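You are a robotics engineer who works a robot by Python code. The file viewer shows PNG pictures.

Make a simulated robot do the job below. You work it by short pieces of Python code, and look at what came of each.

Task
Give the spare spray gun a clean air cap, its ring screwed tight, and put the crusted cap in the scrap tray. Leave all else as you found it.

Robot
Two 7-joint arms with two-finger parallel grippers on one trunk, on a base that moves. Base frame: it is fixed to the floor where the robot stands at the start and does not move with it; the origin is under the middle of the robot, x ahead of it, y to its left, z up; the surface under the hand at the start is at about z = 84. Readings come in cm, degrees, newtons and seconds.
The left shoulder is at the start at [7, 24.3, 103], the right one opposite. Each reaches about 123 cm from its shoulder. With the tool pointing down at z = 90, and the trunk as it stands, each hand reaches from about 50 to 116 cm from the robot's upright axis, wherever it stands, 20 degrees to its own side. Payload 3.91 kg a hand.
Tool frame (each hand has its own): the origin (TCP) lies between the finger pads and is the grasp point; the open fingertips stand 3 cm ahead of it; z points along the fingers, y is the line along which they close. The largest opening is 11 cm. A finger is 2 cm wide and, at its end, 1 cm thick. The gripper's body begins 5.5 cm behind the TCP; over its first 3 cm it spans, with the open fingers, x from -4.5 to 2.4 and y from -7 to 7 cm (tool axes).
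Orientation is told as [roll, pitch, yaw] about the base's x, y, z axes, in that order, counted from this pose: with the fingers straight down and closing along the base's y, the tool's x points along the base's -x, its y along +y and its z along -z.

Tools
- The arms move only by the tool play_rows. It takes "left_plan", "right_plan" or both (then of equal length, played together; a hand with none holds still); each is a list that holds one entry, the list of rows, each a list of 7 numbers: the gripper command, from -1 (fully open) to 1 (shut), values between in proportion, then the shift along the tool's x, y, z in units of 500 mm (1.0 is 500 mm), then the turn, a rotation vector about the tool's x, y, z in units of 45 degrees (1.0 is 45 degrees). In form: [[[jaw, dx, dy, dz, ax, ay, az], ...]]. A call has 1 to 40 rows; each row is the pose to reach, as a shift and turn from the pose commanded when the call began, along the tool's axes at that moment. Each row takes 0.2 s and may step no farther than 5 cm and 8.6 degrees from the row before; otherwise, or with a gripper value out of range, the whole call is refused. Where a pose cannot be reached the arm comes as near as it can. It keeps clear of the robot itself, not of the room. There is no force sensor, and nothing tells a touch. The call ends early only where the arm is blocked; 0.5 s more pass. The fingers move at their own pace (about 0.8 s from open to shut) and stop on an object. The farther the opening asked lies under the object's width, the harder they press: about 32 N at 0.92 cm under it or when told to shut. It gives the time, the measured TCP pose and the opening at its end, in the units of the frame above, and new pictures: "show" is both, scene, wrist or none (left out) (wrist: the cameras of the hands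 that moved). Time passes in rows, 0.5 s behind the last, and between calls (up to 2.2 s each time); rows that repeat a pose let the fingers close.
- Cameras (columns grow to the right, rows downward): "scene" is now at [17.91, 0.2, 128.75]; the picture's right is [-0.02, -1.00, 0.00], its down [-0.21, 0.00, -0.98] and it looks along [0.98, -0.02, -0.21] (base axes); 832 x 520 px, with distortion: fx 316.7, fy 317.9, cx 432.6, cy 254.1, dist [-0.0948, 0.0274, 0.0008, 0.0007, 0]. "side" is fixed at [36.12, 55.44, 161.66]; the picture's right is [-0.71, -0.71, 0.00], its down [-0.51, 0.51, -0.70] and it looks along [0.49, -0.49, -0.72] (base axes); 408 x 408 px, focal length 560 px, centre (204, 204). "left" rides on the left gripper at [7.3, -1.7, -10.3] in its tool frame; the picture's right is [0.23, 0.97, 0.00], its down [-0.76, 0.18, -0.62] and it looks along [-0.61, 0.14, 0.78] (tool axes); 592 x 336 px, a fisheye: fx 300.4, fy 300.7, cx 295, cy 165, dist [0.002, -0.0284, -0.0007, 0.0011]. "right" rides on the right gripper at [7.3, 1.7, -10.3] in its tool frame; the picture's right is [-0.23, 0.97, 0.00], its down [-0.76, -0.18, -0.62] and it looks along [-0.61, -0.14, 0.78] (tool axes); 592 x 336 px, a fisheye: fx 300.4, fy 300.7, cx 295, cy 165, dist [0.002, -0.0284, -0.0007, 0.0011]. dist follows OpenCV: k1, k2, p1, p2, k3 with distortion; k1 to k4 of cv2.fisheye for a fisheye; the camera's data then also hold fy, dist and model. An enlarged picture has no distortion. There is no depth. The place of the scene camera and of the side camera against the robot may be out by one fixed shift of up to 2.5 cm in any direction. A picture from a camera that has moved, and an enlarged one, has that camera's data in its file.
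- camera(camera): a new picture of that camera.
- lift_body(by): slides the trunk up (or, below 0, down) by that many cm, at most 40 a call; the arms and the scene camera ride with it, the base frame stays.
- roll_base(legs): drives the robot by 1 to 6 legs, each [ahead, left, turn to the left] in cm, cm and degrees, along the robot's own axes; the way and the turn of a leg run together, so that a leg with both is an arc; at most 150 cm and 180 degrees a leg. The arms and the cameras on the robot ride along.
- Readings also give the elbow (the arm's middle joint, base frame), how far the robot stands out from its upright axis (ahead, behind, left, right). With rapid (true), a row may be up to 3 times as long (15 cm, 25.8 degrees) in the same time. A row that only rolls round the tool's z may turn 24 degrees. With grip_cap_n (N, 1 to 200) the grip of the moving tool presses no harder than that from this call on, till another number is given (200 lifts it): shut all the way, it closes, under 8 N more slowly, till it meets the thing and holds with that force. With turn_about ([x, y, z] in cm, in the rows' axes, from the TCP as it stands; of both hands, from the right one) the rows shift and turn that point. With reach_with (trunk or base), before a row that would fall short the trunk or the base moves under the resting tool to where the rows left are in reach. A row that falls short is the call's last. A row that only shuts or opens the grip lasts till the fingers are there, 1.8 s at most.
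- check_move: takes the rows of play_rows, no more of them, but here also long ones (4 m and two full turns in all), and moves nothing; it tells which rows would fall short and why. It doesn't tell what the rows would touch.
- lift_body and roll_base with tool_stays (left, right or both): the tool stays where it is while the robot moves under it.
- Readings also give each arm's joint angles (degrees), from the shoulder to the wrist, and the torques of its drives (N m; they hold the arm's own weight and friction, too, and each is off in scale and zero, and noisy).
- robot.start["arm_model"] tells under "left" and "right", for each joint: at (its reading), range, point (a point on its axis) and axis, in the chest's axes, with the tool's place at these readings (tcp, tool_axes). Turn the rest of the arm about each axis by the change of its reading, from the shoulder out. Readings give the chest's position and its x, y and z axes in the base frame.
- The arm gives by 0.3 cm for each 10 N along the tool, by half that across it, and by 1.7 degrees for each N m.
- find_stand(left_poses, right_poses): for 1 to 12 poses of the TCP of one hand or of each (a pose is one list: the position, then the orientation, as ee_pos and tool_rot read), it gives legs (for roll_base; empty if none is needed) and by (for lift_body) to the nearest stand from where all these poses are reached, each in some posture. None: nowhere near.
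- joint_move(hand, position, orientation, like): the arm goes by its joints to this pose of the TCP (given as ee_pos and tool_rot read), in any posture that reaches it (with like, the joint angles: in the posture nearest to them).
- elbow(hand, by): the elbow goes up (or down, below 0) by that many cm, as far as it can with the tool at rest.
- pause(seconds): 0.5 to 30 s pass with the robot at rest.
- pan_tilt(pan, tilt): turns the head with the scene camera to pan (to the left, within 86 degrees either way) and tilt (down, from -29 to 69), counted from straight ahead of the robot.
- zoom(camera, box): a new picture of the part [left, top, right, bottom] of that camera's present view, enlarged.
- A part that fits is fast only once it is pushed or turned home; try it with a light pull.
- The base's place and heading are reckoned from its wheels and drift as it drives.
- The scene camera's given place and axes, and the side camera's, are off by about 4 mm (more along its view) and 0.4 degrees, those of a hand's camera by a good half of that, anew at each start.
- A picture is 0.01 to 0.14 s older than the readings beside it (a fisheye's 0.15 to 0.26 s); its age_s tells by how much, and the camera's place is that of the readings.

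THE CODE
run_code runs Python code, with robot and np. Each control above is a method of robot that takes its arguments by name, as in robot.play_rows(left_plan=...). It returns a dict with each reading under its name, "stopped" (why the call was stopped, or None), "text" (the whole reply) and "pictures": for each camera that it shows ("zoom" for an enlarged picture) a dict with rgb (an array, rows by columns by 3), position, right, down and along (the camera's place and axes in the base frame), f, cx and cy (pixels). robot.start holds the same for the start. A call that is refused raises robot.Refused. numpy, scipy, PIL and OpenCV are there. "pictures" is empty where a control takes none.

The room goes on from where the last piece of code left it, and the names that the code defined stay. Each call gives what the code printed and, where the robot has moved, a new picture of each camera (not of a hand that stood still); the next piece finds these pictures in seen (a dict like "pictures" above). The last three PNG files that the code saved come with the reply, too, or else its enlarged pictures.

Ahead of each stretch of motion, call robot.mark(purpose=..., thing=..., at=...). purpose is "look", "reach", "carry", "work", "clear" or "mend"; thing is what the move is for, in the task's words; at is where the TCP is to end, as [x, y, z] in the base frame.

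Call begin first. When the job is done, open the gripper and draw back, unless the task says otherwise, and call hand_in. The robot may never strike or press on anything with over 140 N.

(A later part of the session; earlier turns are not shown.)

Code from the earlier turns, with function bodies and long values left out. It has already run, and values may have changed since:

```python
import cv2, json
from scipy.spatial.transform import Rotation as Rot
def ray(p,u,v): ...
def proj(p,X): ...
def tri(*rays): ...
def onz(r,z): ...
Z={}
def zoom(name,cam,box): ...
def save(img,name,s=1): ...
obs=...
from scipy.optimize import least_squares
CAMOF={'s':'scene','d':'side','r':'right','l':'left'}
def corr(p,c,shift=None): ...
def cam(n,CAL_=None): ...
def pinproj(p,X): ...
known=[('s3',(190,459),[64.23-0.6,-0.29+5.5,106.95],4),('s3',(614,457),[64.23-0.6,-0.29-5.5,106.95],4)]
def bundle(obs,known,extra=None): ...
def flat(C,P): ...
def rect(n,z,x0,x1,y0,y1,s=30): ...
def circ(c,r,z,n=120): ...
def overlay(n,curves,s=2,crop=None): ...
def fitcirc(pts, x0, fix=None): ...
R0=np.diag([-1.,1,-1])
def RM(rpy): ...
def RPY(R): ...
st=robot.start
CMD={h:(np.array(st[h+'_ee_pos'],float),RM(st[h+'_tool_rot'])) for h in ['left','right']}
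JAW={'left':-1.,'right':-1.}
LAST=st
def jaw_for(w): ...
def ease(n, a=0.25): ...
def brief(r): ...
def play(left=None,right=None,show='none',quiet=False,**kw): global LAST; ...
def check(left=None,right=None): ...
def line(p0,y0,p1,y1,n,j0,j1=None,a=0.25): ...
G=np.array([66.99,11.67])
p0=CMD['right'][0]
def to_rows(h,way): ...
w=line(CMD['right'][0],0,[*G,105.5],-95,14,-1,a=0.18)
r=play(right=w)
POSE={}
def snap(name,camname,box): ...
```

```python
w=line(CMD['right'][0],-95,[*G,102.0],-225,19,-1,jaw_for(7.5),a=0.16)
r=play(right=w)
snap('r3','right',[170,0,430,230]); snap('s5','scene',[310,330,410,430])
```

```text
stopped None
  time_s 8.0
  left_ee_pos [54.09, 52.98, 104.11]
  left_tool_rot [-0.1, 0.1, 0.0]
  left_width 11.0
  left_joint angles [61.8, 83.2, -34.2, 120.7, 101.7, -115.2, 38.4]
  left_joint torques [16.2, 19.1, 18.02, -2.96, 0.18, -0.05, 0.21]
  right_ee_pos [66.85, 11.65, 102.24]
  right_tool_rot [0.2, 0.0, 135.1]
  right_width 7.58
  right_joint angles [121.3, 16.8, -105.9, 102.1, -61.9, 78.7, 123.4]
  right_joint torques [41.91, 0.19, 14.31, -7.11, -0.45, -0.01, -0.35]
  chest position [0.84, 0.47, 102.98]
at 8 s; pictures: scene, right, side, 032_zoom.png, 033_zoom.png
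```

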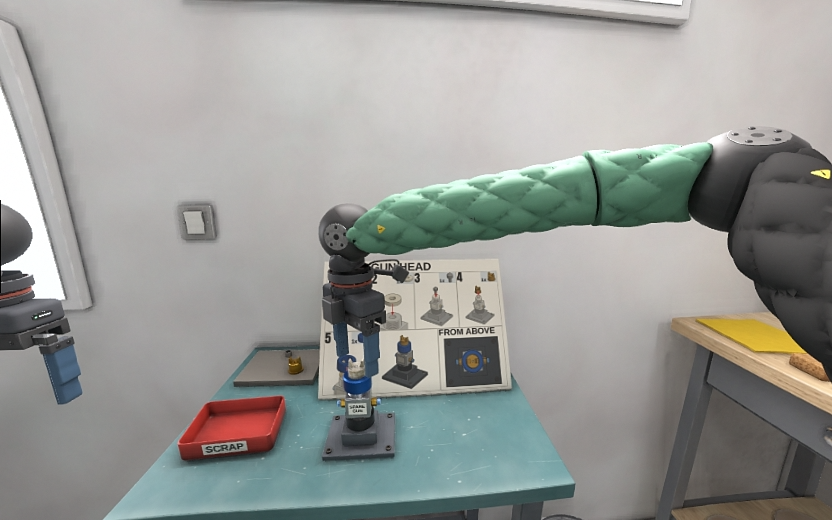

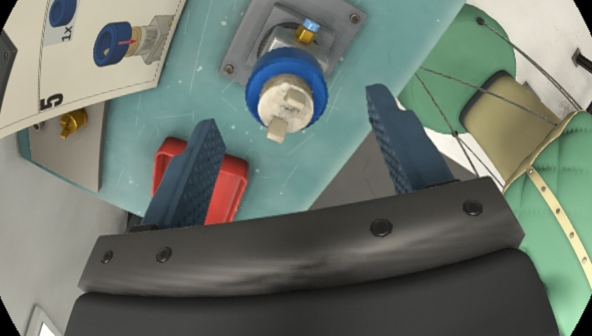

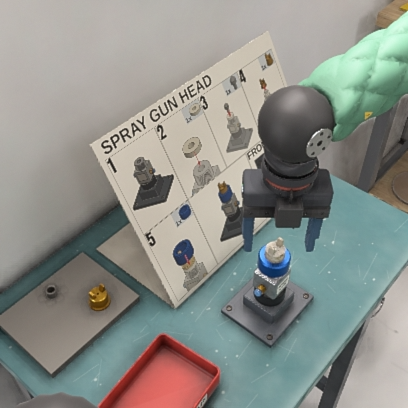

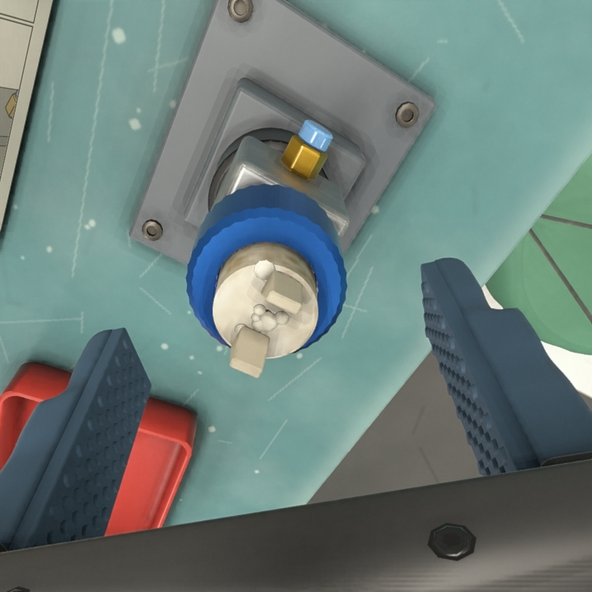

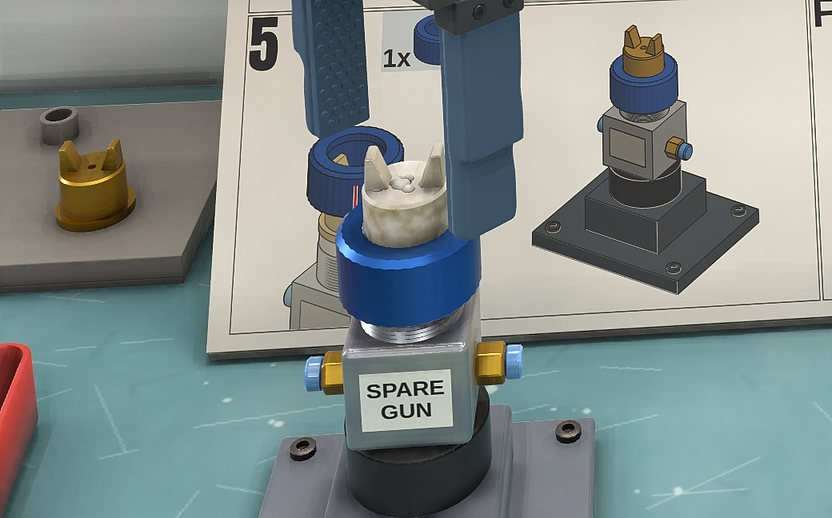

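```python
obs['NL'].update({'r2':(162,87.5)}); obs['FL'].update({'r2':(321,7.5),'r3':(152,229.5),'s5':(302.5,446)}); obs['FR'].update({'r2':(384.5,218),'r3':(240,8),'s5':(568,429.5)}); obs['NR'].update({'r3':(406.5,114)})
obs['hornL'].update({'r2':(266,247),'r3':(246,366)}); obs['hornR'].update({'r2':(293,311),'r3':(283,302)})
obs['blob']={'r2':(311.5,291),'r3':(263.5,269.5),'r0':(270,425)}
CAL,P=bundle(obs,known,flat)
print(np.mean([P[k] for k in ['NR','NL','FL','FR']],0),(P['hornL']+P['hornR'])/2)
for n,pts in [('r2',[(210,240),(349,240),(262,306),(225,285),(335,285),(278,173)]),('r3',[(187,285),(347,285),(225,347),(318,339),(268,207)])]:
    print(n,fitcirc([(n,p) for p in pts],[67,11.7,2.36,97]))
G2=np.mean([P[k] for k in ['NR','NL','FL','FR']],0)[:2]
dz=P['hornL'][2]-100.05
cur=[circ(G2,2.37,97.0+dz),circ(G2,2.37,94.9+dz),circ(G2,1.45,98.66+dz)]
save(np.hstack([overlay('r2',cur,3,(180,130,380,380)),overlay('r3',cur,3,(170,150,370,400))]),'o1.png')
save(overlay('s5',cur,3,(280,100,560,400)),'o2.png')
```

```text
NR [63.385  6.45  85.462] {'r0': [-1.1, -0.4], 's0': [0.1, -0.7], 'd0': [-0.2, 0.1], 'l0': [0.2, 0.4], 'd2': [-0.4, 0.9], 'r3': [0.9, -0.2]}
NL [62.62  16.375 85.46 ] {'r0': [-0.8, -0.4], 's0': [-0.8, -0.3], 'd0': [0.0, -0.1], 'l0': [0.2, -0.1], 'r2': [0.5, 0.0]}
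FL [70.598 16.972 85.45 ] {'s0': [-0.2, -0.2], 'd0': [-0.3, 0.3], 'l0': [-1.2, 0.1], 's2': [0.3, -1.5], 'r2': [0.2, -0.1], 'r3': [0.3, 1.2], 's5': [0.1, 0.9]}
FR [71.316  7.061 85.462] {'r0': [0.4, -0.5], 's0': [0.6, -0.2], 's2': [0.1, 0.1], 'r2': [-0.3, -0.4], 'r3': [-0.5, -0.4], 's5': [-0.1, 0.4]}
hornL [ 66.936  12.773 100.046] {'r0': [-3.0, 3.2], 's2': [-1.7, 1.4], 'd2': [1.5, -1.1], 'r2': [-0.5, -0.3], 'r3': [-1.1, 2.7]}
hornR [ 67.102  10.56  100.071] {'r0': [5.0, -0.5], 's2': [0.9, 0.5], 'd2': [-0.4, -0.3], 'r2': [0.8, -0.5], 'r3': [1.1, -0.3]}
cleanhole [86.015 30.995 87.874] {'r1': [0.2, -0.2], 's1': [0.5, -0.1], 'd1': [-0.1, 0.2]}
sock [92.645 35.502 86.816] {'r1': [-0.1, 1.5], 's1': [-0.3, 0.3], 'd1': [0.3, 0.2]}
matNL [81.062 43.582 85.519] {'r1': [-0.5, -0.3], 's1': [-0.4, -0.3]}
matFL [94.993 44.751 85.518] {'r1': [0.3, 0.1], 's1': [0.3, 0.2]}
blob [67.74  10.528 99.043] {'r2': [0.7, 0.1], 'r3': [-0.1, 0.4], 'r0': [-0.3, -0.5]}
s3 [ 2.152 -2.164]
s3 [-0.72  -2.831]
{'s': array([-0.151,  0.263,  0.171, -0.054,  0.056,  0.023]), 'd': array([ 0.095, -0.308, -0.195, -0.537, -0.188, -0.058]), 'r': array([ 0.242,  0.19 , -0.201,  0.057, -0.057, -0.255]), 'l': array([-0.223,  0.248, -0.127, -0.17 , -0.195, -0.258]), 'shift': array([ 1.82 , -0.374, -0.425])}
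[66.98  11.714 85.459] [ 67.019  11.667 100.059]
r2 (array([ 69.411,  18.54 ,   0.   , 116.126]), array([ 0., -0., -0.,  0.,  0.,  0.]))
r3 (array([ 70.483,   5.243,   0.   , 112.596]), array([-0.,  0.,  0., -0.,  0.]))
at 8 s; pictures: o1.png, o2.png
```

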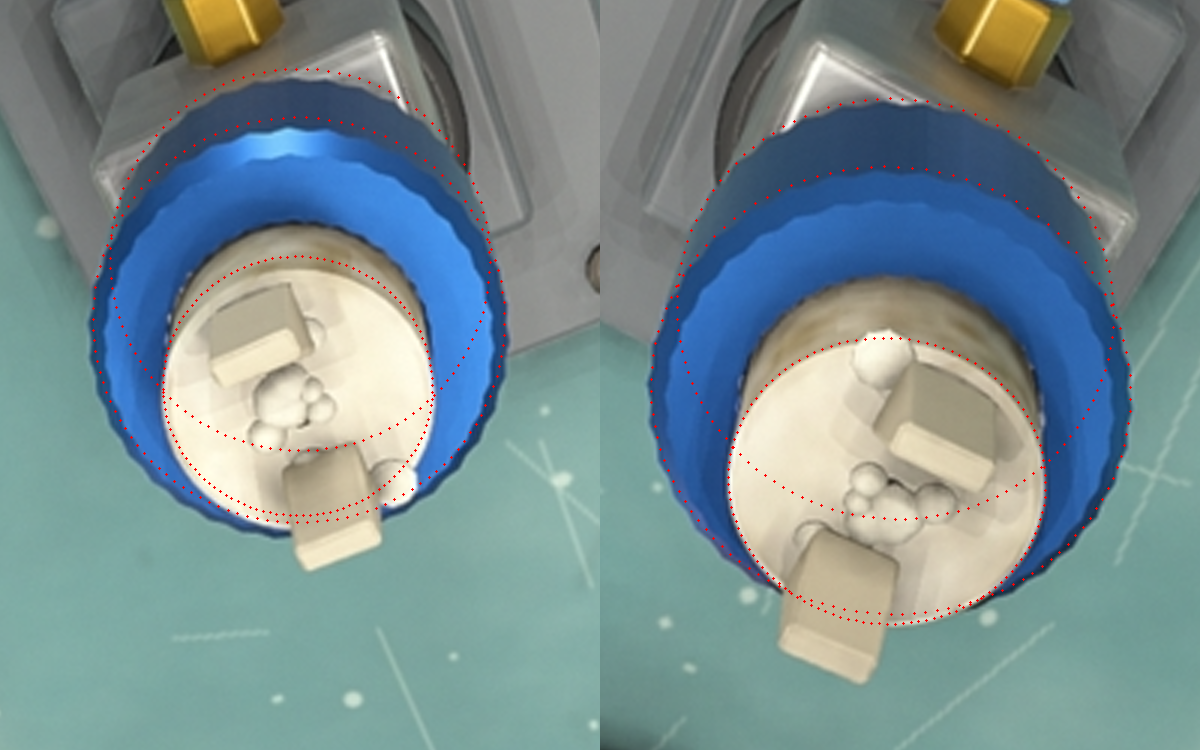

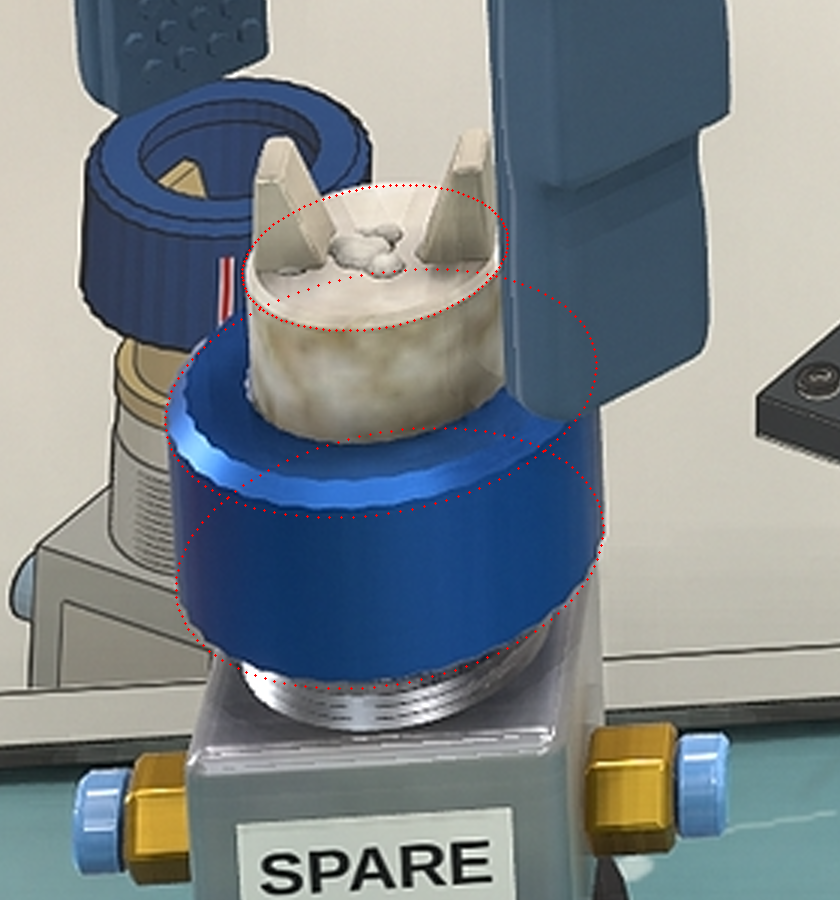

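```python
G=np.array([66.99,11.68])
gx=np.array([67.05,11.69])
w=line(CMD['right'][0],-225,[*gx,97.6],-225,6,jaw_for(7.5),jaw_for(6.5),a=0.35)
w+=[(1.0,w[-1][1],w[-1][2])]
r=play(right=w)
snap('r4','right',[150,30,450,290]); snap('s6','scene',[310,330,410,430]); snap('d3','side',[232,215,322,305])
```

```text
stopped None
  time_s 10.6
  left_ee_pos [54.1, 52.99, 104.09]
  left_tool_rot [-0.1, 0.1, 0.0]
  left_width 11.0
  left_joint angles [61.9, 83.3, -34.2, 120.8, 101.8, -115.2, 38.5]
  left_joint torques [16.88, 20.09, 18.05, -2.28, 0.1, -0.04, 0.24]
  right_ee_pos [67.02, 11.94, 97.89]
  right_tool_rot [-0.2, -0.1, 135.2]
  right_width 4.67
  right_joint angles [119.0, 16.6, -107.5, 103.5, -64.7, 75.8, 124.6]
  right_joint torques [42.36, 0.57, 13.87, -5.02, 1.1, 1.32, -0.33]
  chest position [0.88, 0.53, 102.93]
at 11 s; pictures: scene, right, side, 036_zoom.png, 037_zoom.png, 038_zoom.png
```

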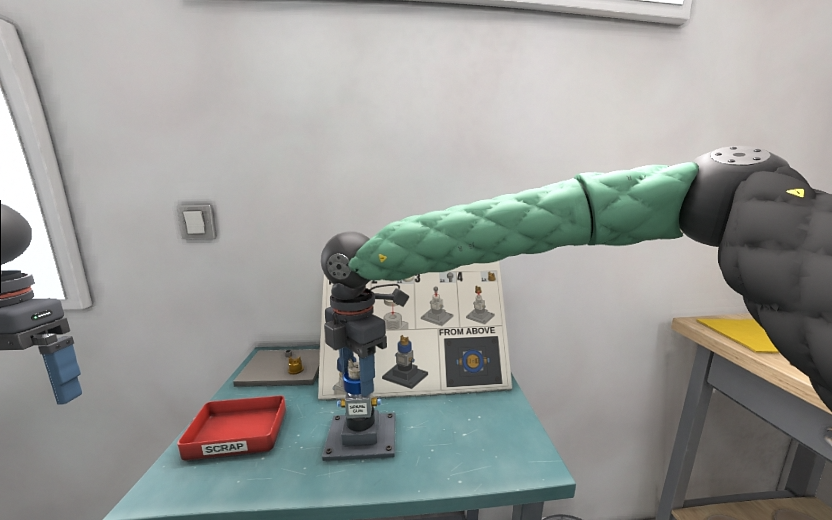

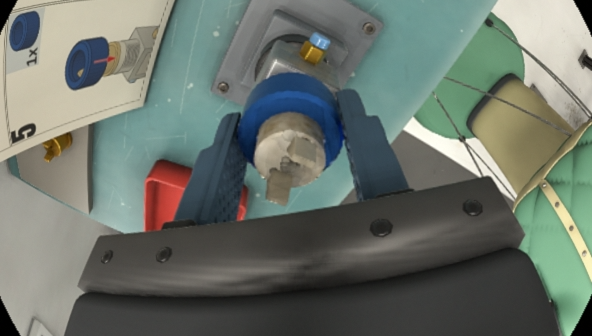

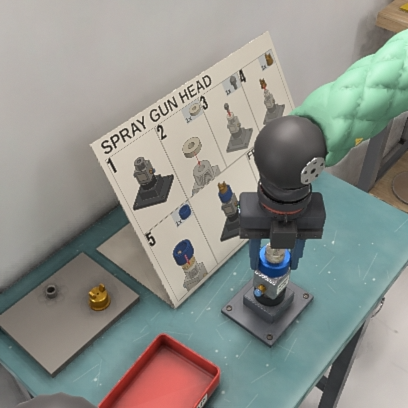

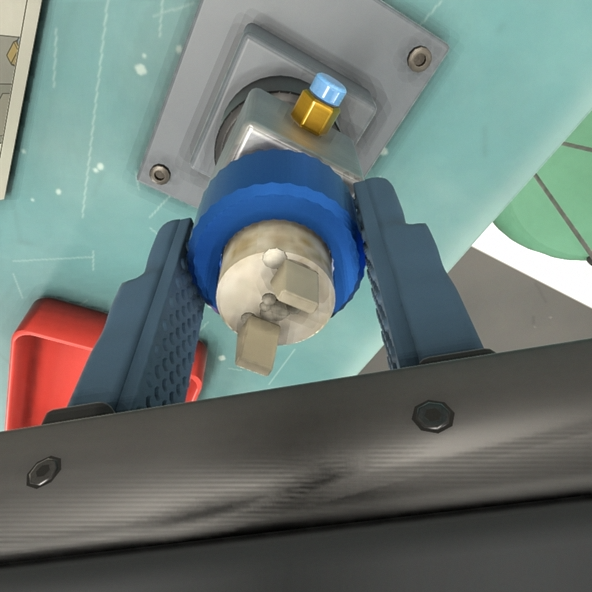

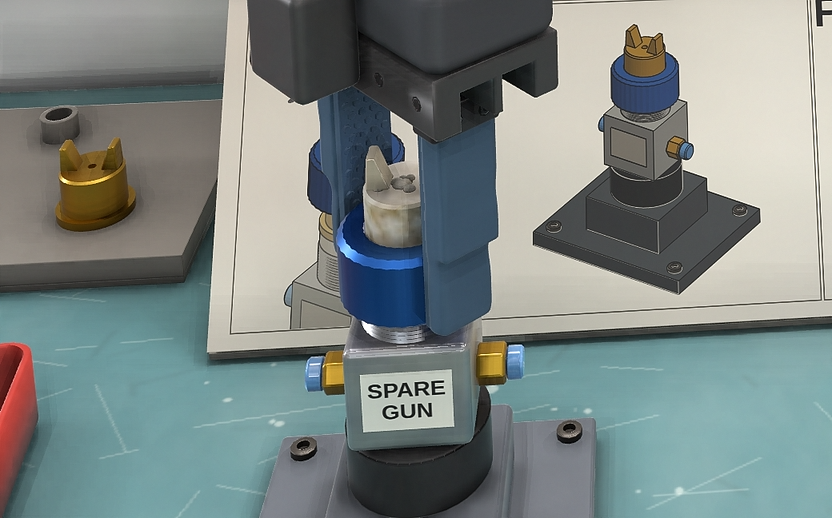

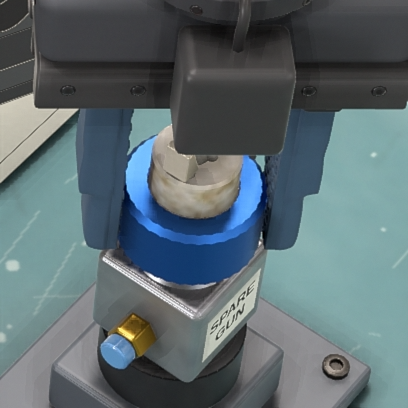

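```python
AM=robot.start['arm_model']
def fk(h,r):
    m=AM[h]; q=np.array(r[h+'_joint angles'])-np.array(m['at'])
    pts=np.array(m['point'],float); ax=np.array(m['axis'],float); tcp=np.array(m['tcp'],float); T=np.array(m['tool_axes'],float)
    for i in range(7):
        Ri=Rot.from_rotvec(np.radians(q[i])*ax[i]/np.linalg.norm(ax[i])).as_matrix()
        o=pts[i].copy()
        pts[i+1:]=(pts[i+1:]-o)@Ri.T+o; ax[i+1:]=ax[i+1:]@Ri.T; tcp=Ri@(tcp-o)+o; T=T@Ri.T
    C=np.array(r['chest axes']).T; c=np.array(r['chest position'])
    return pts@C.T+c, ax@C.T, C@tcp+c, T@C.T
def jac(h,r,at=None):
    pts,ax,tcp,T=fk(h,r)
    x=tcp+T[2]*2 if at is None else at
    return np.cross(ax,(x-pts)/100),ax
J,ax=jac('right',LAST); print(fk('right',LAST)[2]); print(J)
free=np.array([41.91,0.19,14.31,-7.11,-0.45,-0.01,-0.35])
dt=np.array(LAST['right_joint torques'])-free
print('force the arm exerts (xy from wrist)',np.linalg.solve(J[4:6,:2],dt[4:6]))
def fitcenter(n,pts,R,z):
    def res(x): return [np.hypot(*(onz(ray(cam(n),*uv),z)[:2]-x))-R for uv in pts]
    s=least_squares(res,onz(ray(cam(n),*np.mean(pts,0)),z)[:2]); return s.x,np.round(s.fun,2)
cur=[circ(G,2.37,97.05),circ(G,2.37,94.95),circ(G,1.45,98.7)]
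save(overlay('r4',cur,3,(150,120,420,400)),'o1.png')
for k,uv in [('FL',(160,173.5)),('NR',(420,58.5)),('blob',(274,258.5))]:
    print(k,onz(ray(cam('r4'),*uv),P[k][2])-P[k])
```

```text
[66.216 11.485 98.384]
[[ 0.066  0.001  0.592]
 [ 0.311 -0.486  0.173]
 [-0.146  0.331  0.467]
 [-0.507 -0.012 -0.22 ]
 [-0.2    0.037 -0.001]
 [-0.038 -0.206 -0.002]
 [ 0.    -0.    -0.   ]]
force the arm exerts (xy from wrist) [-8.64  -4.849]
FL [0.195 0.019 0.   ]
NR [0.194 0.021 0.   ]
blob [ 0.204 -0.014  0.   ]
at 11 s; pictures: o1.png
```

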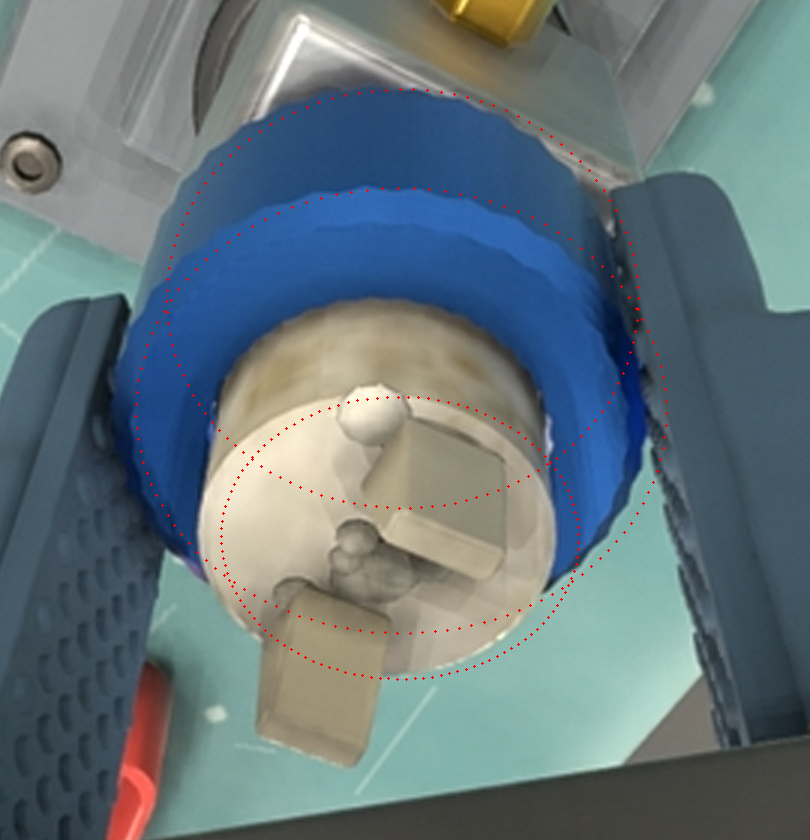

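```python
def toolpts(n,h,L):
    p,R=POSE[n][h]; return p+np.atleast_2d(L)@R.T
def intool(n,h,X):
    p,R=POSE[n][h]; return (np.array(X)-p)@R
def fing(w,hw=1.0):
    out=[]
    for s in (1,-1):
        t=np.linspace(0,1,25)[:,None]
        c=[np.array([hw,s*w/2,-3]),np.array([hw,s*w/2,3]),np.array([-hw,s*w/2,3]),np.array([-hw,s*w/2,-3])]
        for a,b in zip(c[:-1],c[1:]): out.append(a+(b-a)*t)
    return np.vstack(out)
save(np.hstack([overlay('r4',[toolpts('r4','right',fing(4.67))],2,(130,120,450,450)),overlay('r3',[toolpts('r3','right',fing(7.58))],2,(60,200,500,530))]),'o1.png')
save(np.hstack([overlay('s6',[toolpts('s6','right',fing(4.67))]+cur,3,(290,80,520,360)),overlay('s5',[toolpts('s5','right',fing(7.58))]+cur,3,(280,60,540,340))]),'o2.png')
print(intool('r4','right',[67.19,11.70,96]))
```

```text
[0.293 0.057 1.889]
at 11 s; pictures: o1.png, o2.png
```

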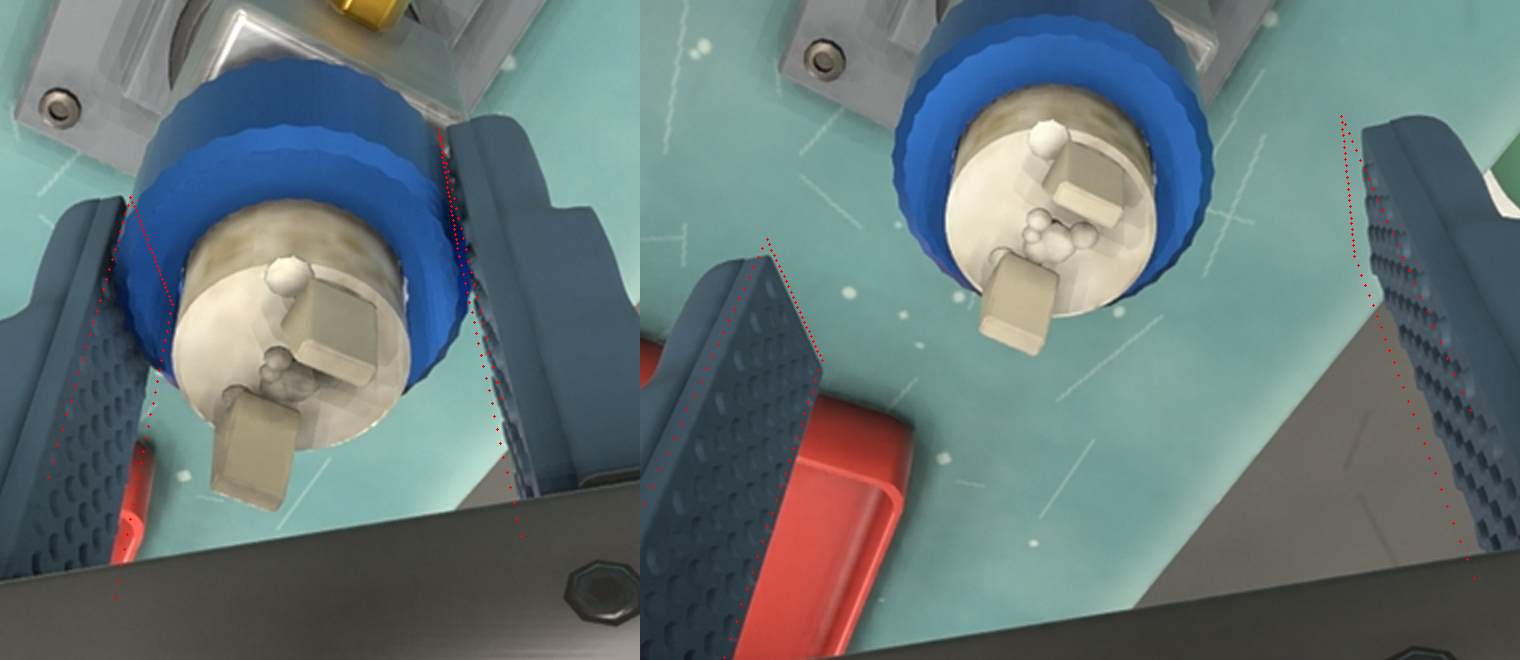

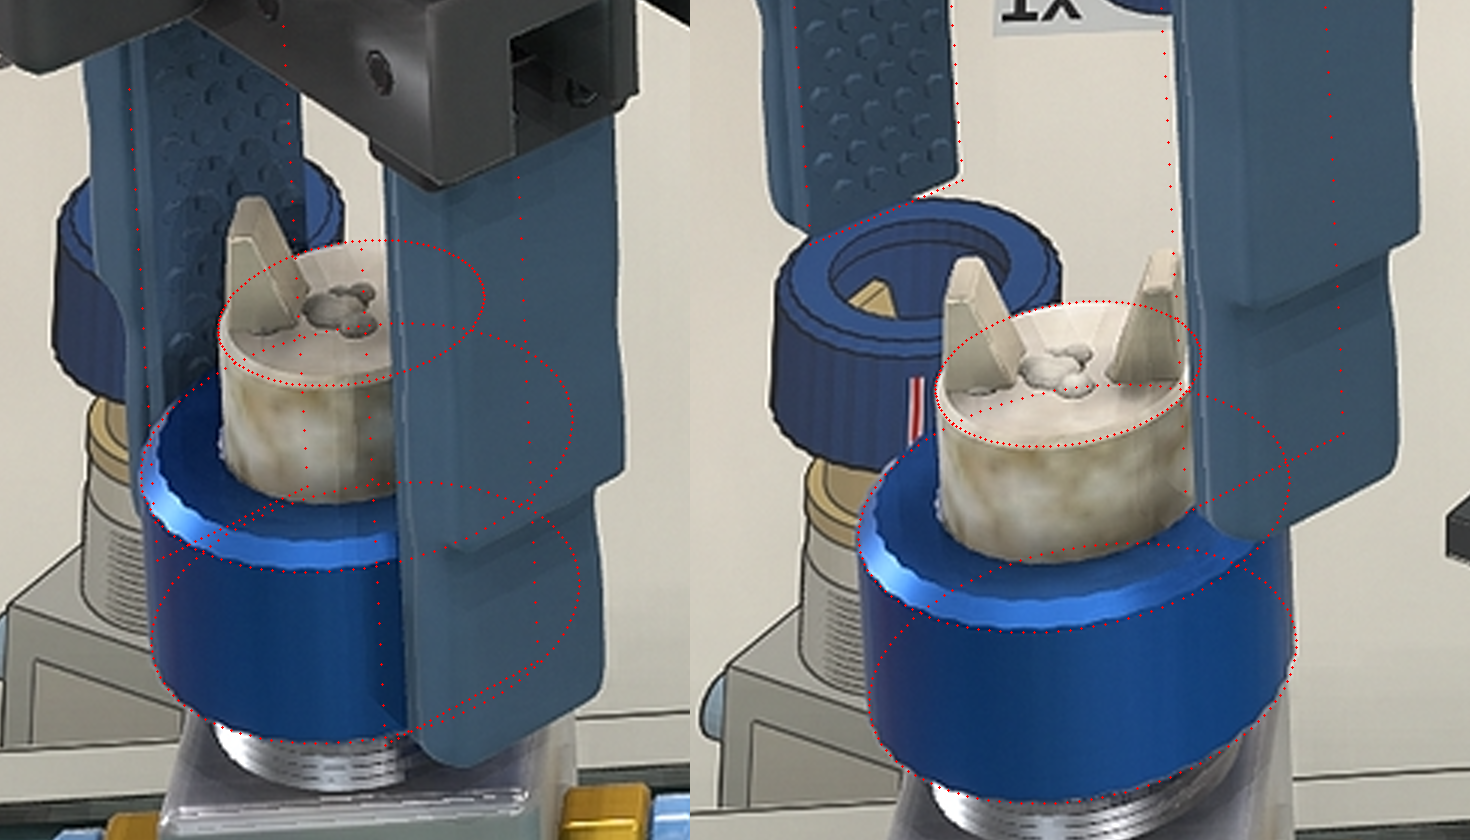

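```python
POSE['r0']={h:(np.array(st[h+'_ee_pos']),RM(st[h+'_tool_rot'])) for h in ['left','right']}
for n in ['r0','r2','r3','r4']:
    R=POSE[n]['right'][1]
    print(n,intool(n,'right',Z[n]['position']),Z[n]['along']@R,Z[n]['right']@R)
r=robot.camera(camera='right'); print(r['text']); print(r.keys()); print(r['pictures']['right']['position'],Z['r4']['position'],seen['right']['position'])
```

```text
r0 [  7.415   1.845 -10.2  ] [-0.606 -0.144  0.782] [-0.231  0.973  0.   ]
r2 [  7.338   1.524 -10.112] [-0.605 -0.144  0.783] [-0.231  0.973  0.   ]
r3 [  7.174   1.78  -10.074] [-0.606 -0.142  0.783] [-0.228  0.974 -0.   ]
r4 [  7.493   1.723 -10.099] [-0.607 -0.144  0.782] [-0.232  0.973 -0.001]
taken
dict_keys(['stopped', 'text', 'taken', 'pictures'])
[ 71.11   5.4  107.97] [ 71.11   5.4  107.97] [ 71.11   5.4  107.97]
at 11 s; pictures: none, as the robot has not moved
```

```python
NOMC={'right':np.array([7.3,1.7,-10.3]),'left':np.array([7.3,-1.7,-10.3])}
def nomA(h):
    s=1 if h=='right' else -1
    rgt=np.array([-0.2305*s,0.973,0]); al=np.array([-0.606,-0.1435*s,0.7825]); dn=np.cross(al,rgt)
    A=np.stack([rgt,dn,al],1);U,_,Vt=np.linalg.svd(A);return U@Vt
def toolcam(n,c):
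    h=CAMOF[n[0]]; A=nomA(h)
    p=dict(Z[n]); p['position']=NOMC[h]; p['right'],p['down'],p['along']=A.T
    return corr(p,c)
snap('r5','right',[215,95,275,185]); snap('r6','right',[315,75,385,165])
save(cv2.resize(Z['r3']['rgb'][300:420,60:180],None,fx=5,fy=5,interpolation=cv2.INTER_CUBIC),'a.png')
im=np.hstack([cv2.resize(Z['r3']['rgb'][300:420,60:180],None,fx=5,fy=5,interpolation=cv2.INTER_CUBIC),cv2.resize(Z['r3']['rgb'][240:360,380:500],None,fx=5,fy=5,interpolation=cv2.INTER_CUBIC)])
im2=np.hstack([cv2.resize(Z['r2']['rgb'][310:430,0:120],None,fx=5,fy=5,interpolation=cv2.INTER_CUBIC),cv2.resize(Z['r2']['rgb'][220:340,450:570],None,fx=5,fy=5,interpolation=cv2.INTER_CUBIC)])
save((255*(np.vstack([im,im2])/255.)**0.6).astype(np.uint8),'a.png')
```

```text
at 11 s; pictures: a.png
```

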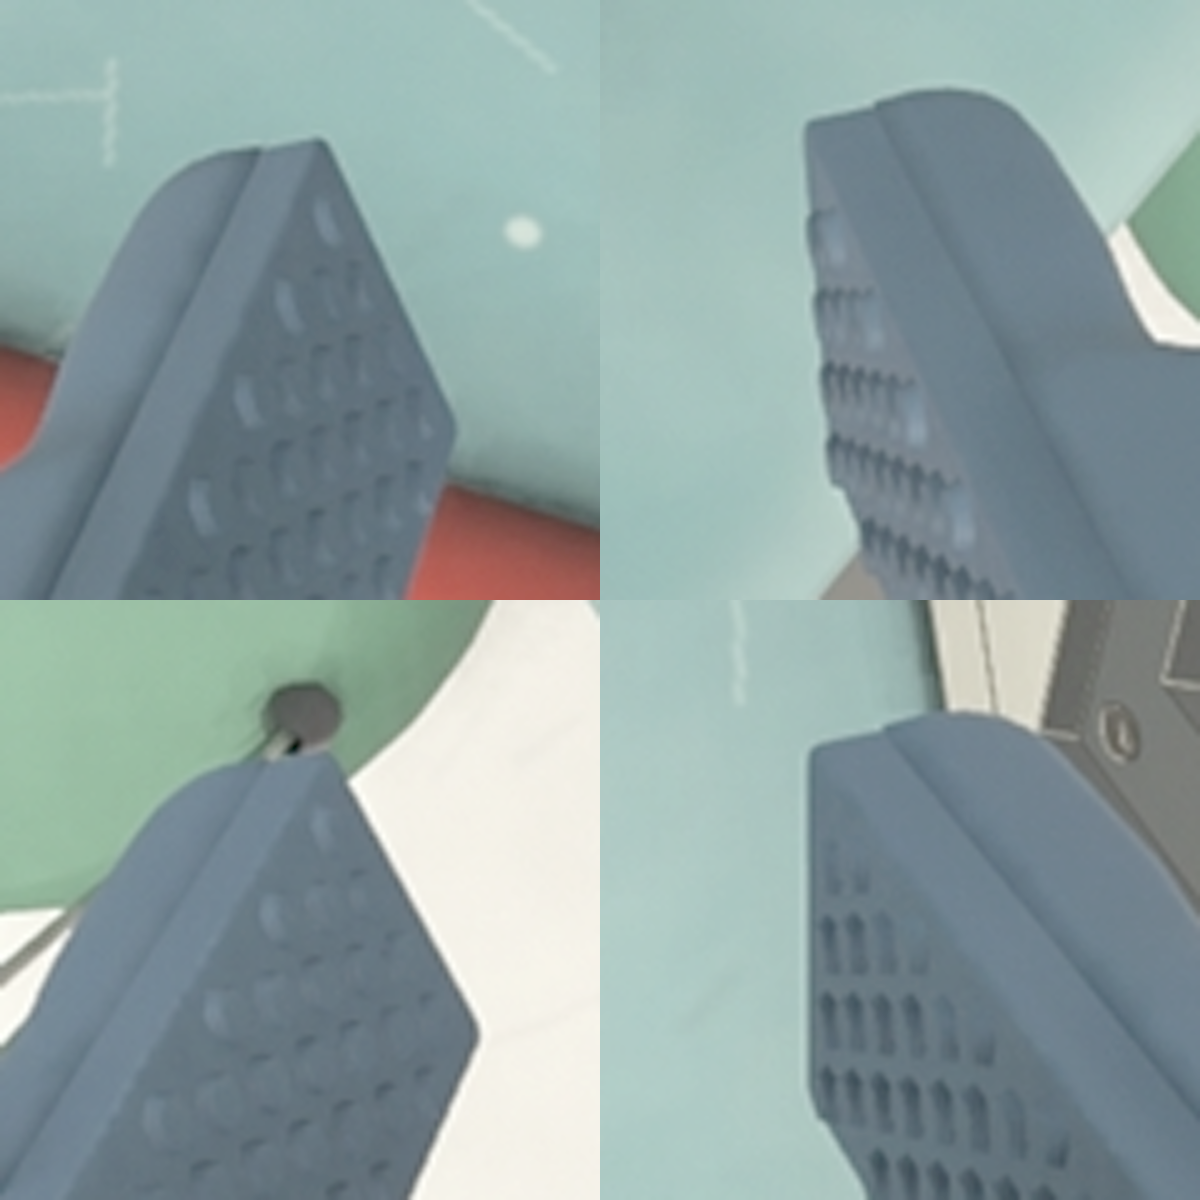

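```python
fo=[('r3',7.58,-1,1,(124.2,327.2)),('r3',7.58,-1,-1,(151.2,385.2)),('r3',7.58,1,1,(420.6,264.4)),
('r2',11,-1,1,(65.2,339.6)),('r2',11,-1,-1,(95.8,396.8)),('r2',11,1,1,(491.4,249.4)),('r2',11,1,-1,(491.4,317.6))]
def fitfinger(fo,c0):
    def res(x):
        r=[]
        for n,w,sy,sx,uv in fo:
            r+=list((pinproj(toolcam(n,x[:6]),np.array([sx*x[6],sy*(w/2+x[8]),x[7]]))[0]-uv)/1.0)
        r+=list((x[:6]-c0)/[.17,.17,.2,.2,.2,.2]); r+=[(x[6]-1)/.05,(x[7]-3)/.06,(x[8]-.05)/.08]
        return r
    s=least_squares(res,np.r_[c0,1,3,0.05]); print(s.x,np.round(s.fun,1)); return s.x
xr=fitfinger(fo,CAL['r']*0.5); TC={'r':xr[:6]}
def fittool(n,pts,R,z0):
    c=toolcam(n,TC[n[0]])
    def res(x): return [np.hypot(*(onz(ray(c,*uv),x[2])[:2]-x[:2]))-R for uv in pts]
    s=least_squares(res,[0,0,z0]); return s.x,np.round(s.fun,2)
o=lambda u,v,x0,y0,s:((u+.5)/s-.5+x0,(v+.5)/s-.5+y0)
pts=[o(u,v,150,120,3) for u,v in [(199,530),(555,530),(440,406),(300,412),(240,449),(520,456),(440,671),(520,622),(230,615)]]
print('cap top',fittool('r4',pts,1.45,-0.8))
pts=[o(u,v,150,120,3) for u,v in [(116,390),(640,400),(380,186),(250,213),(520,226),(170,277),(590,295),(160,540),(590,540)]]
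print('ring top',fittool('r4',pts,2.35,0.8))
```

```text
[ 0.206 -0.019 -0.009  0.059  0.061 -0.197  0.967  2.985  0.124] [ 0.1  0.3 -0.2  0.1 -0.3 -0.3  0.2  0.5  0.1 -0.6 -0.  -0.6  0.2  0.6  0.5 -0.7  0.5  0.2  0.4 -0.3 -0.7 -0.3  0.9]
cap top (array([ 0.017, -0.007, -0.664]), array([ 0.01,  0.  ,  0.01, -0.01, -0.01, -0.  ,  0.01, -0.01, -0.  ]))
ring top (array([ 0.084, -0.032,  0.916]), array([-0.02,  0.02,  0.03,  0.02,  0.01, -0.03, -0.05,  0.03, -0.01]))
at 11 s; pictures: none, as the robot has not moved
```

```python
robot.mark(purpose="work", thing="ring of the spare spray gun", at=[67.14,11.75,97.9])
gx=np.array([67.14,11.75])
p=CMD['right'][0]
w=[(1.0,np.array([*gx,97.6]),RM([0,0,-222]))]+line([*gx,97.6],-222,[*gx,97.72],-75,12,1.0,a=0.2)
try:
    r=play(right=w)
except robot.Refused as e:
    print('refused',e)
    w=[(1.0,np.array([*gx,97.6]),RM([0,0,-222]))]+line([*gx,97.6],-222,[*gx,97.72],-75,20,1.0,a=0.12)
    r=play(right=w)
snap('r7','right',[150,30,450,290]); snap('s7','scene',[310,330,410,430]); snap('d4','side',[232,215,322,305])
def force(h,free,r=None):
    r=r or LAST
    J,ax=jac(h,r); dt=np.array(r[h+'_joint torques'])-free
    return np.linalg.solve(J[4:6,:2],dt[4:6]),dt[6]
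print(force('right',np.array([0,0,0,0,-0.45,-0.02,0])))
```

```text
stopped None
  time_s 13.5
  left_ee_pos [54.08, 52.97, 104.11]
  left_tool_rot [-0.1, 0.1, 0.0]
  left_width 11.0
  left_joint angles [61.7, 83.4, -34.2, 120.8, 101.8, -115.0, 38.4]
  left_joint torques [16.5, 19.01, 17.99, -2.9, 0.04, -0.15, 0.17]
  right_ee_pos [66.99, 11.81, 97.91]
  right_tool_rot [0.0, -0.2, -75.3]
  right_width 4.67
  right_joint angles [106.2, 18.6, -92.8, 103.3, -75.0, 88.7, -20.7]
  right_joint torques [41.98, -2.35, 17.11, -3.39, 0.78, 0.1, -0.37]
  chest position [0.81, 0.37, 102.99]
(array([-5.888,  0.027]), np.float64(-0.37))
at 14 s; pictures: scene, right, side, 044_zoom.png, 045_zoom.png, 046_zoom.png
```

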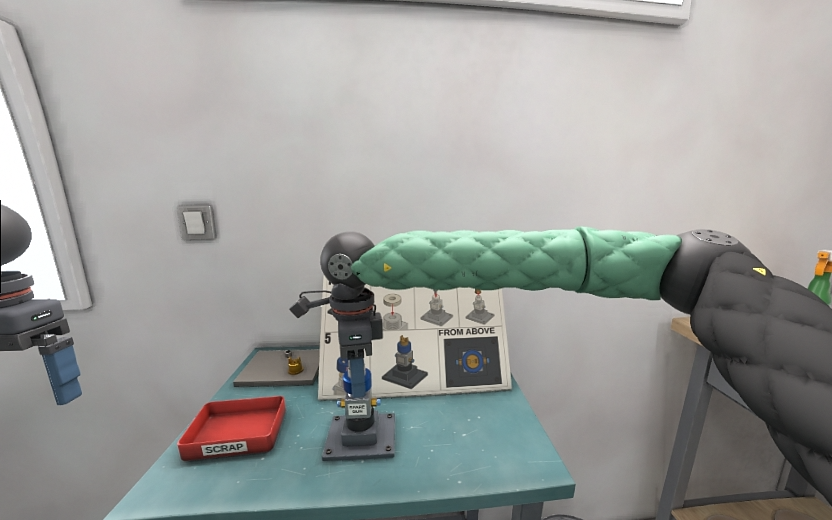

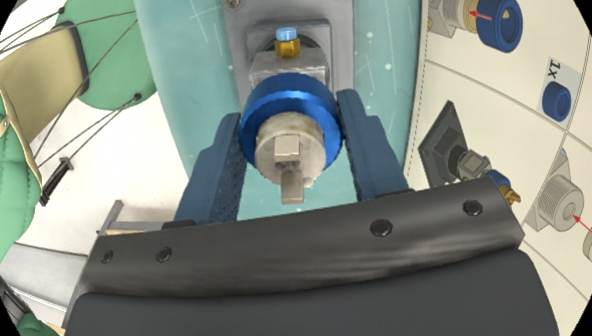

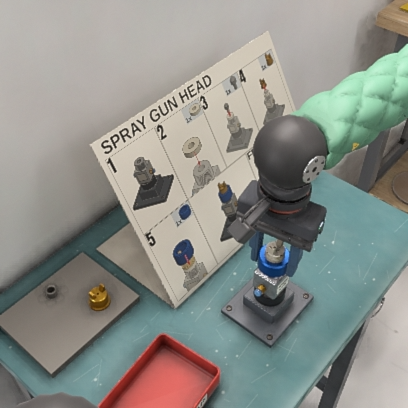

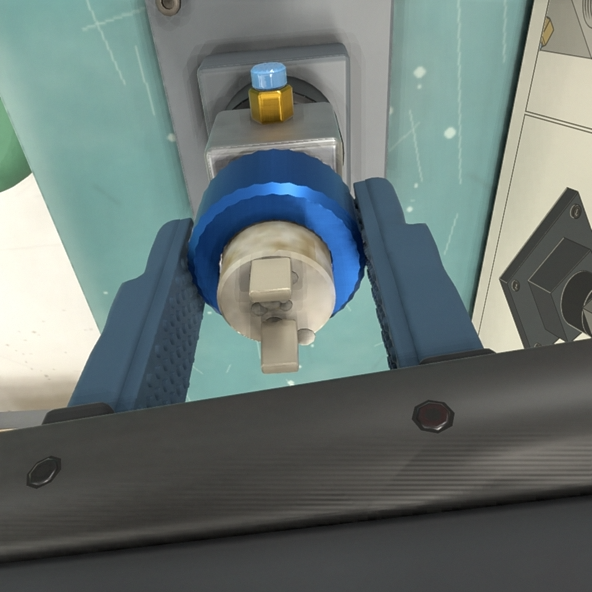

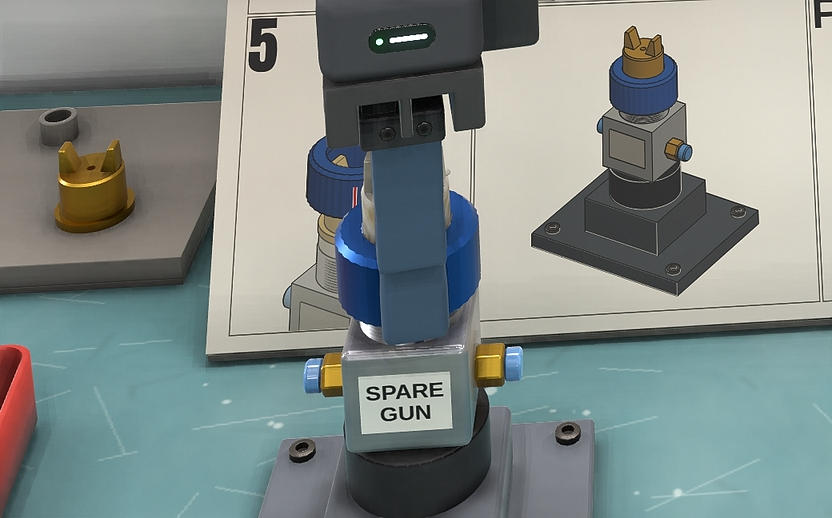

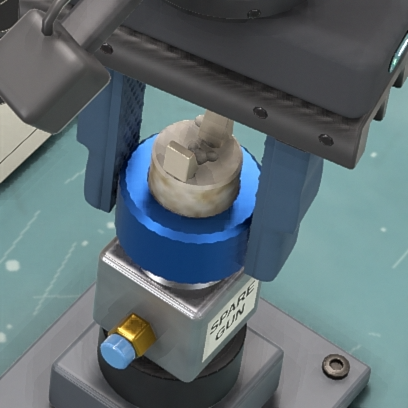

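```python
def blue(im):
    im=im.astype(float); return np.clip((im[...,2]-im[...,0])/(im[...,2]+im[...,0]+1),0,1)
def edge(im,u0,u1,v0,v1,th=0.4):
    b=blue(im); out=[]
    for u in range(u0,u1):
        col=b[v0:v1,u]; idx=np.where(col>th)[0]
        i=idx[-1]; out.append(v0+i+(col[i]-th)/(col[i]-col[i+1]+1e-9))
    return np.array(out)
e3=edge(Z['d3']['rgb'],150,220,240,295); e4=edge(Z['d4']['rgb'],150,220,240,295)
k=(pinproj(cam('d4'),np.array([65.6,13.6,95.]))-pinproj(cam('d4'),np.array([65.6,13.6,96.])))[0]
print((e3-e4).mean(),k,(e3-e4).mean()/k[1])
big=lambda n,b,s=4: cv2.resize(Z[n]['rgb'][b[1]:b[3],b[0]:b[2]],None,fx=s,fy=s,interpolation=cv2.INTER_CUBIC)
save(np.hstack([big('d3',(100,110,290,310)),big('d4',(100,110,290,310))]),'a.png')
save(np.hstack([big('r4',(180,140,380,380)),big('r7',(180,140,380,380))]),'b.png')
```

```text
1.20602617575832 [-2.692 18.678] 0.06457018405524735
at 14 s; pictures: a.png, b.png
```

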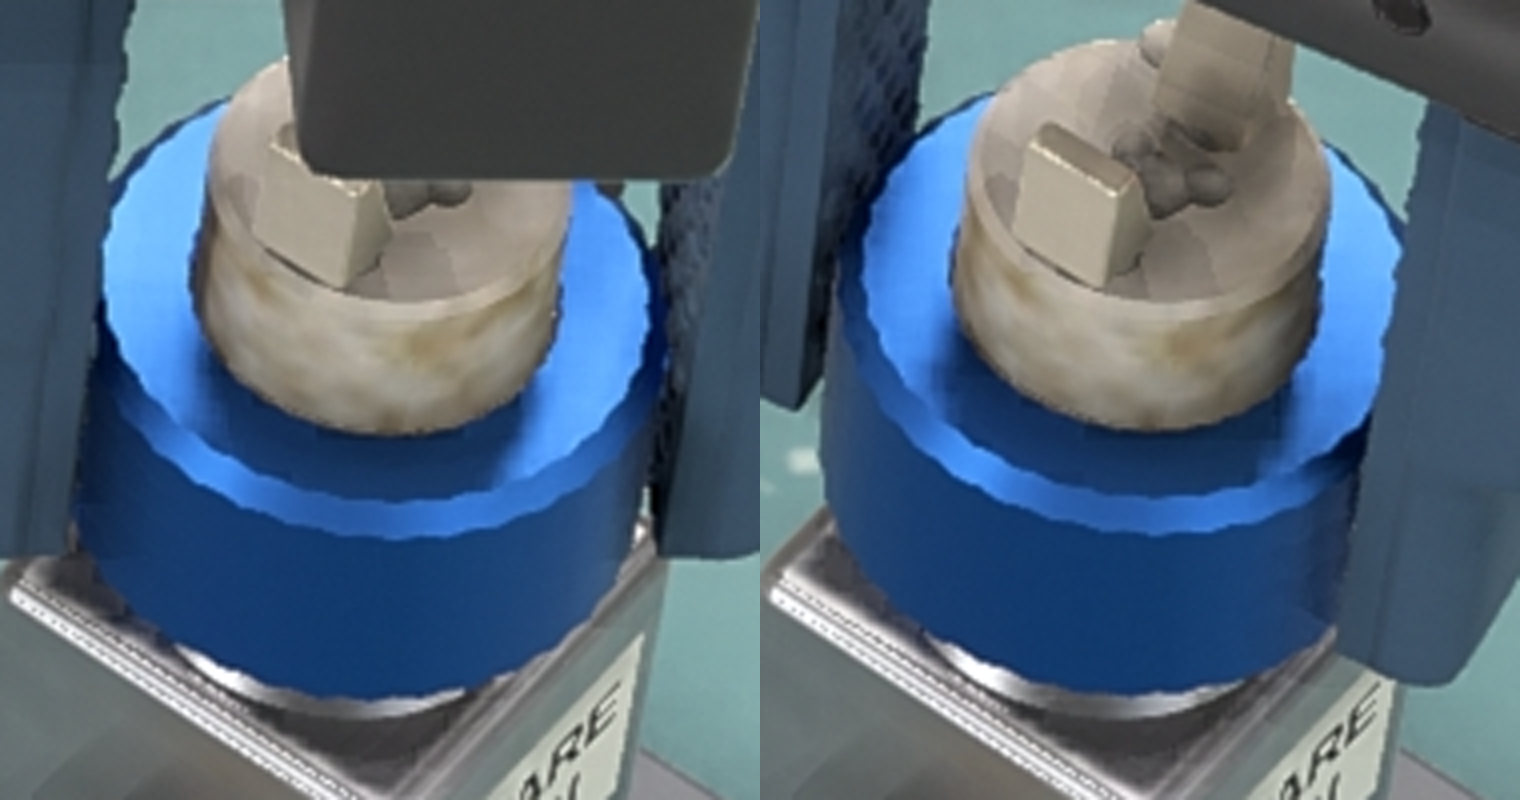

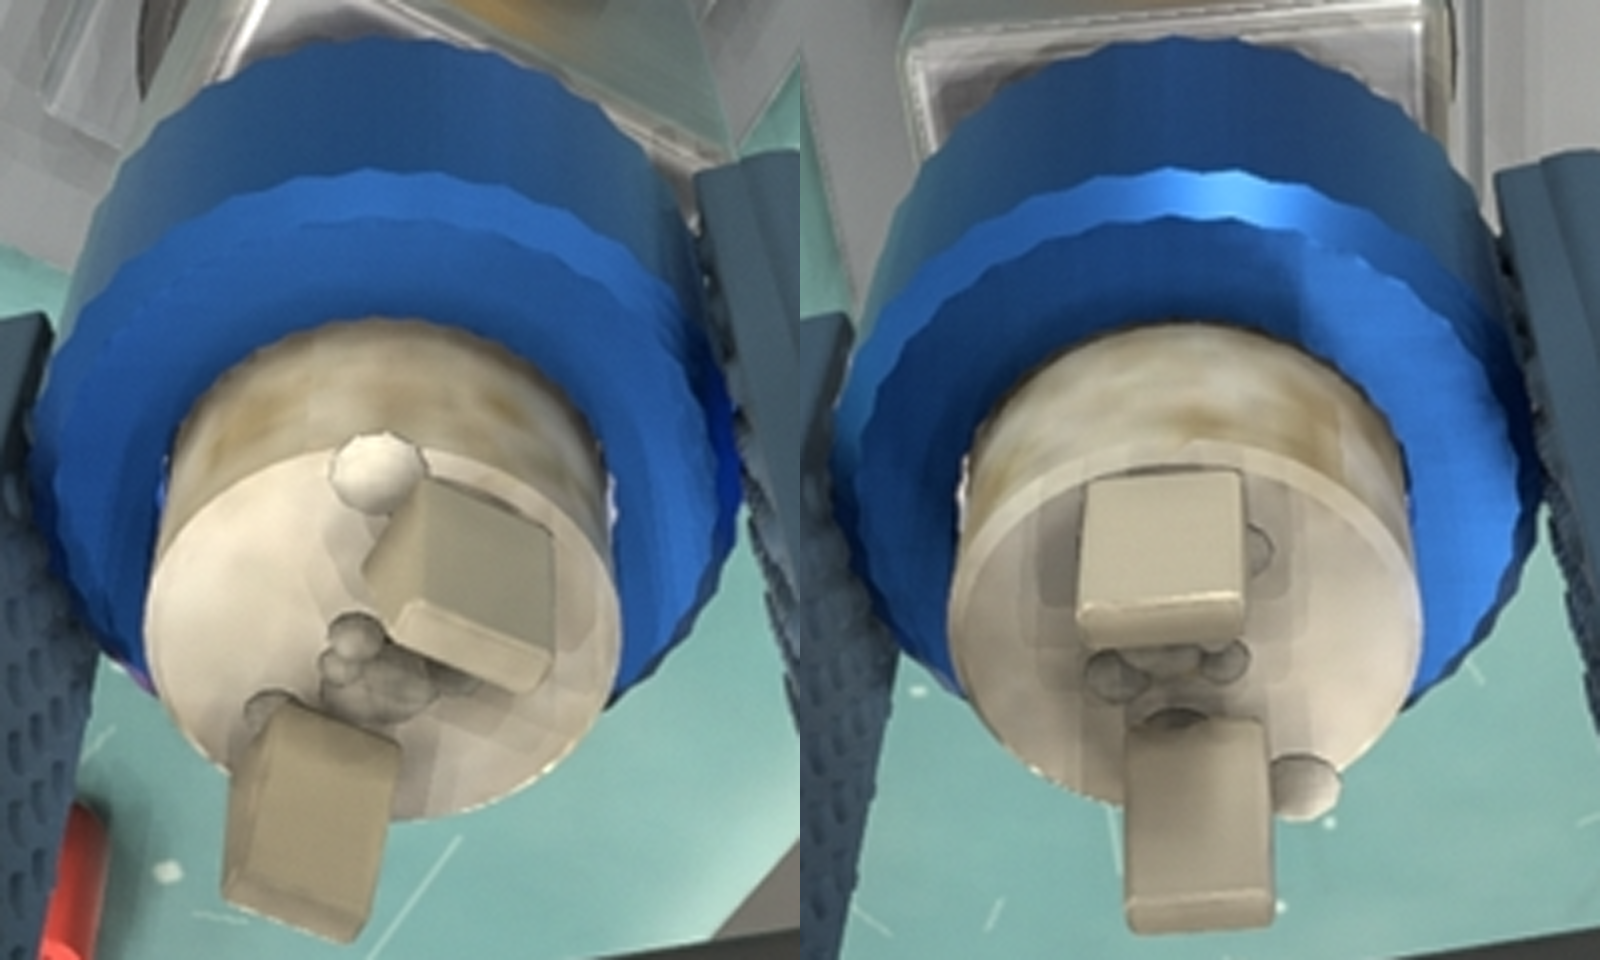

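```python
robot.mark(purpose="work", thing="ring of the spare spray gun", at=[67.19,11.76,98.2])
gx=np.array([67.19,11.76])
w=line(CMD['right'][0],-75,[*gx,97.97],72,11,1.0,a=0.2)
r=play(right=w)
snap('r8','right',[150,30,450,290]); snap('s8','scene',[310,330,410,430]); snap('d5','side',[232,215,322,305])
print(force('right',np.array([0,0,0,0,-0.45,-0.02,0])))
def rise(n):
    e=edge(Z[n]['rgb'],170,205,200,295); return (edge(Z['d3']['rgb'],170,205,240,295)-e).mean()/18.68
print('rise',rise('d4'),rise('d5'))
```

```text
stopped None
  time_s 16.1
  left_ee_pos [54.11, 52.97, 104.1]
  left_tool_rot [-0.1, 0.1, 0.0]
  left_width 11.0
  left_joint angles [61.7, 83.4, -34.2, 120.8, 101.8, -115.0, 38.4]
  left_joint torques [16.51, 20.17, 18.41, -2.92, 0.13, -0.08, 0.23]
  right_ee_pos [66.96, 11.86, 98.01]
  right_tool_rot [-0.1, 0.0, 72.1]
  right_width 4.67
  right_joint angles [97.8, 18.4, -83.1, 103.4, -81.2, 97.0, -166.1]
  right_joint torques [49.71, -2.67, 19.59, -1.3, 0.29, 0.24, -0.2]
  chest position [1.03, 0.55, 103.01]
(array([-3.63 , -0.986]), np.float64(-0.2))
rise 0.06204807742105214 0.18929390376655317
at 16 s; pictures: scene, right, side, 049_zoom.png, 050_zoom.png, 051_zoom.png
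```

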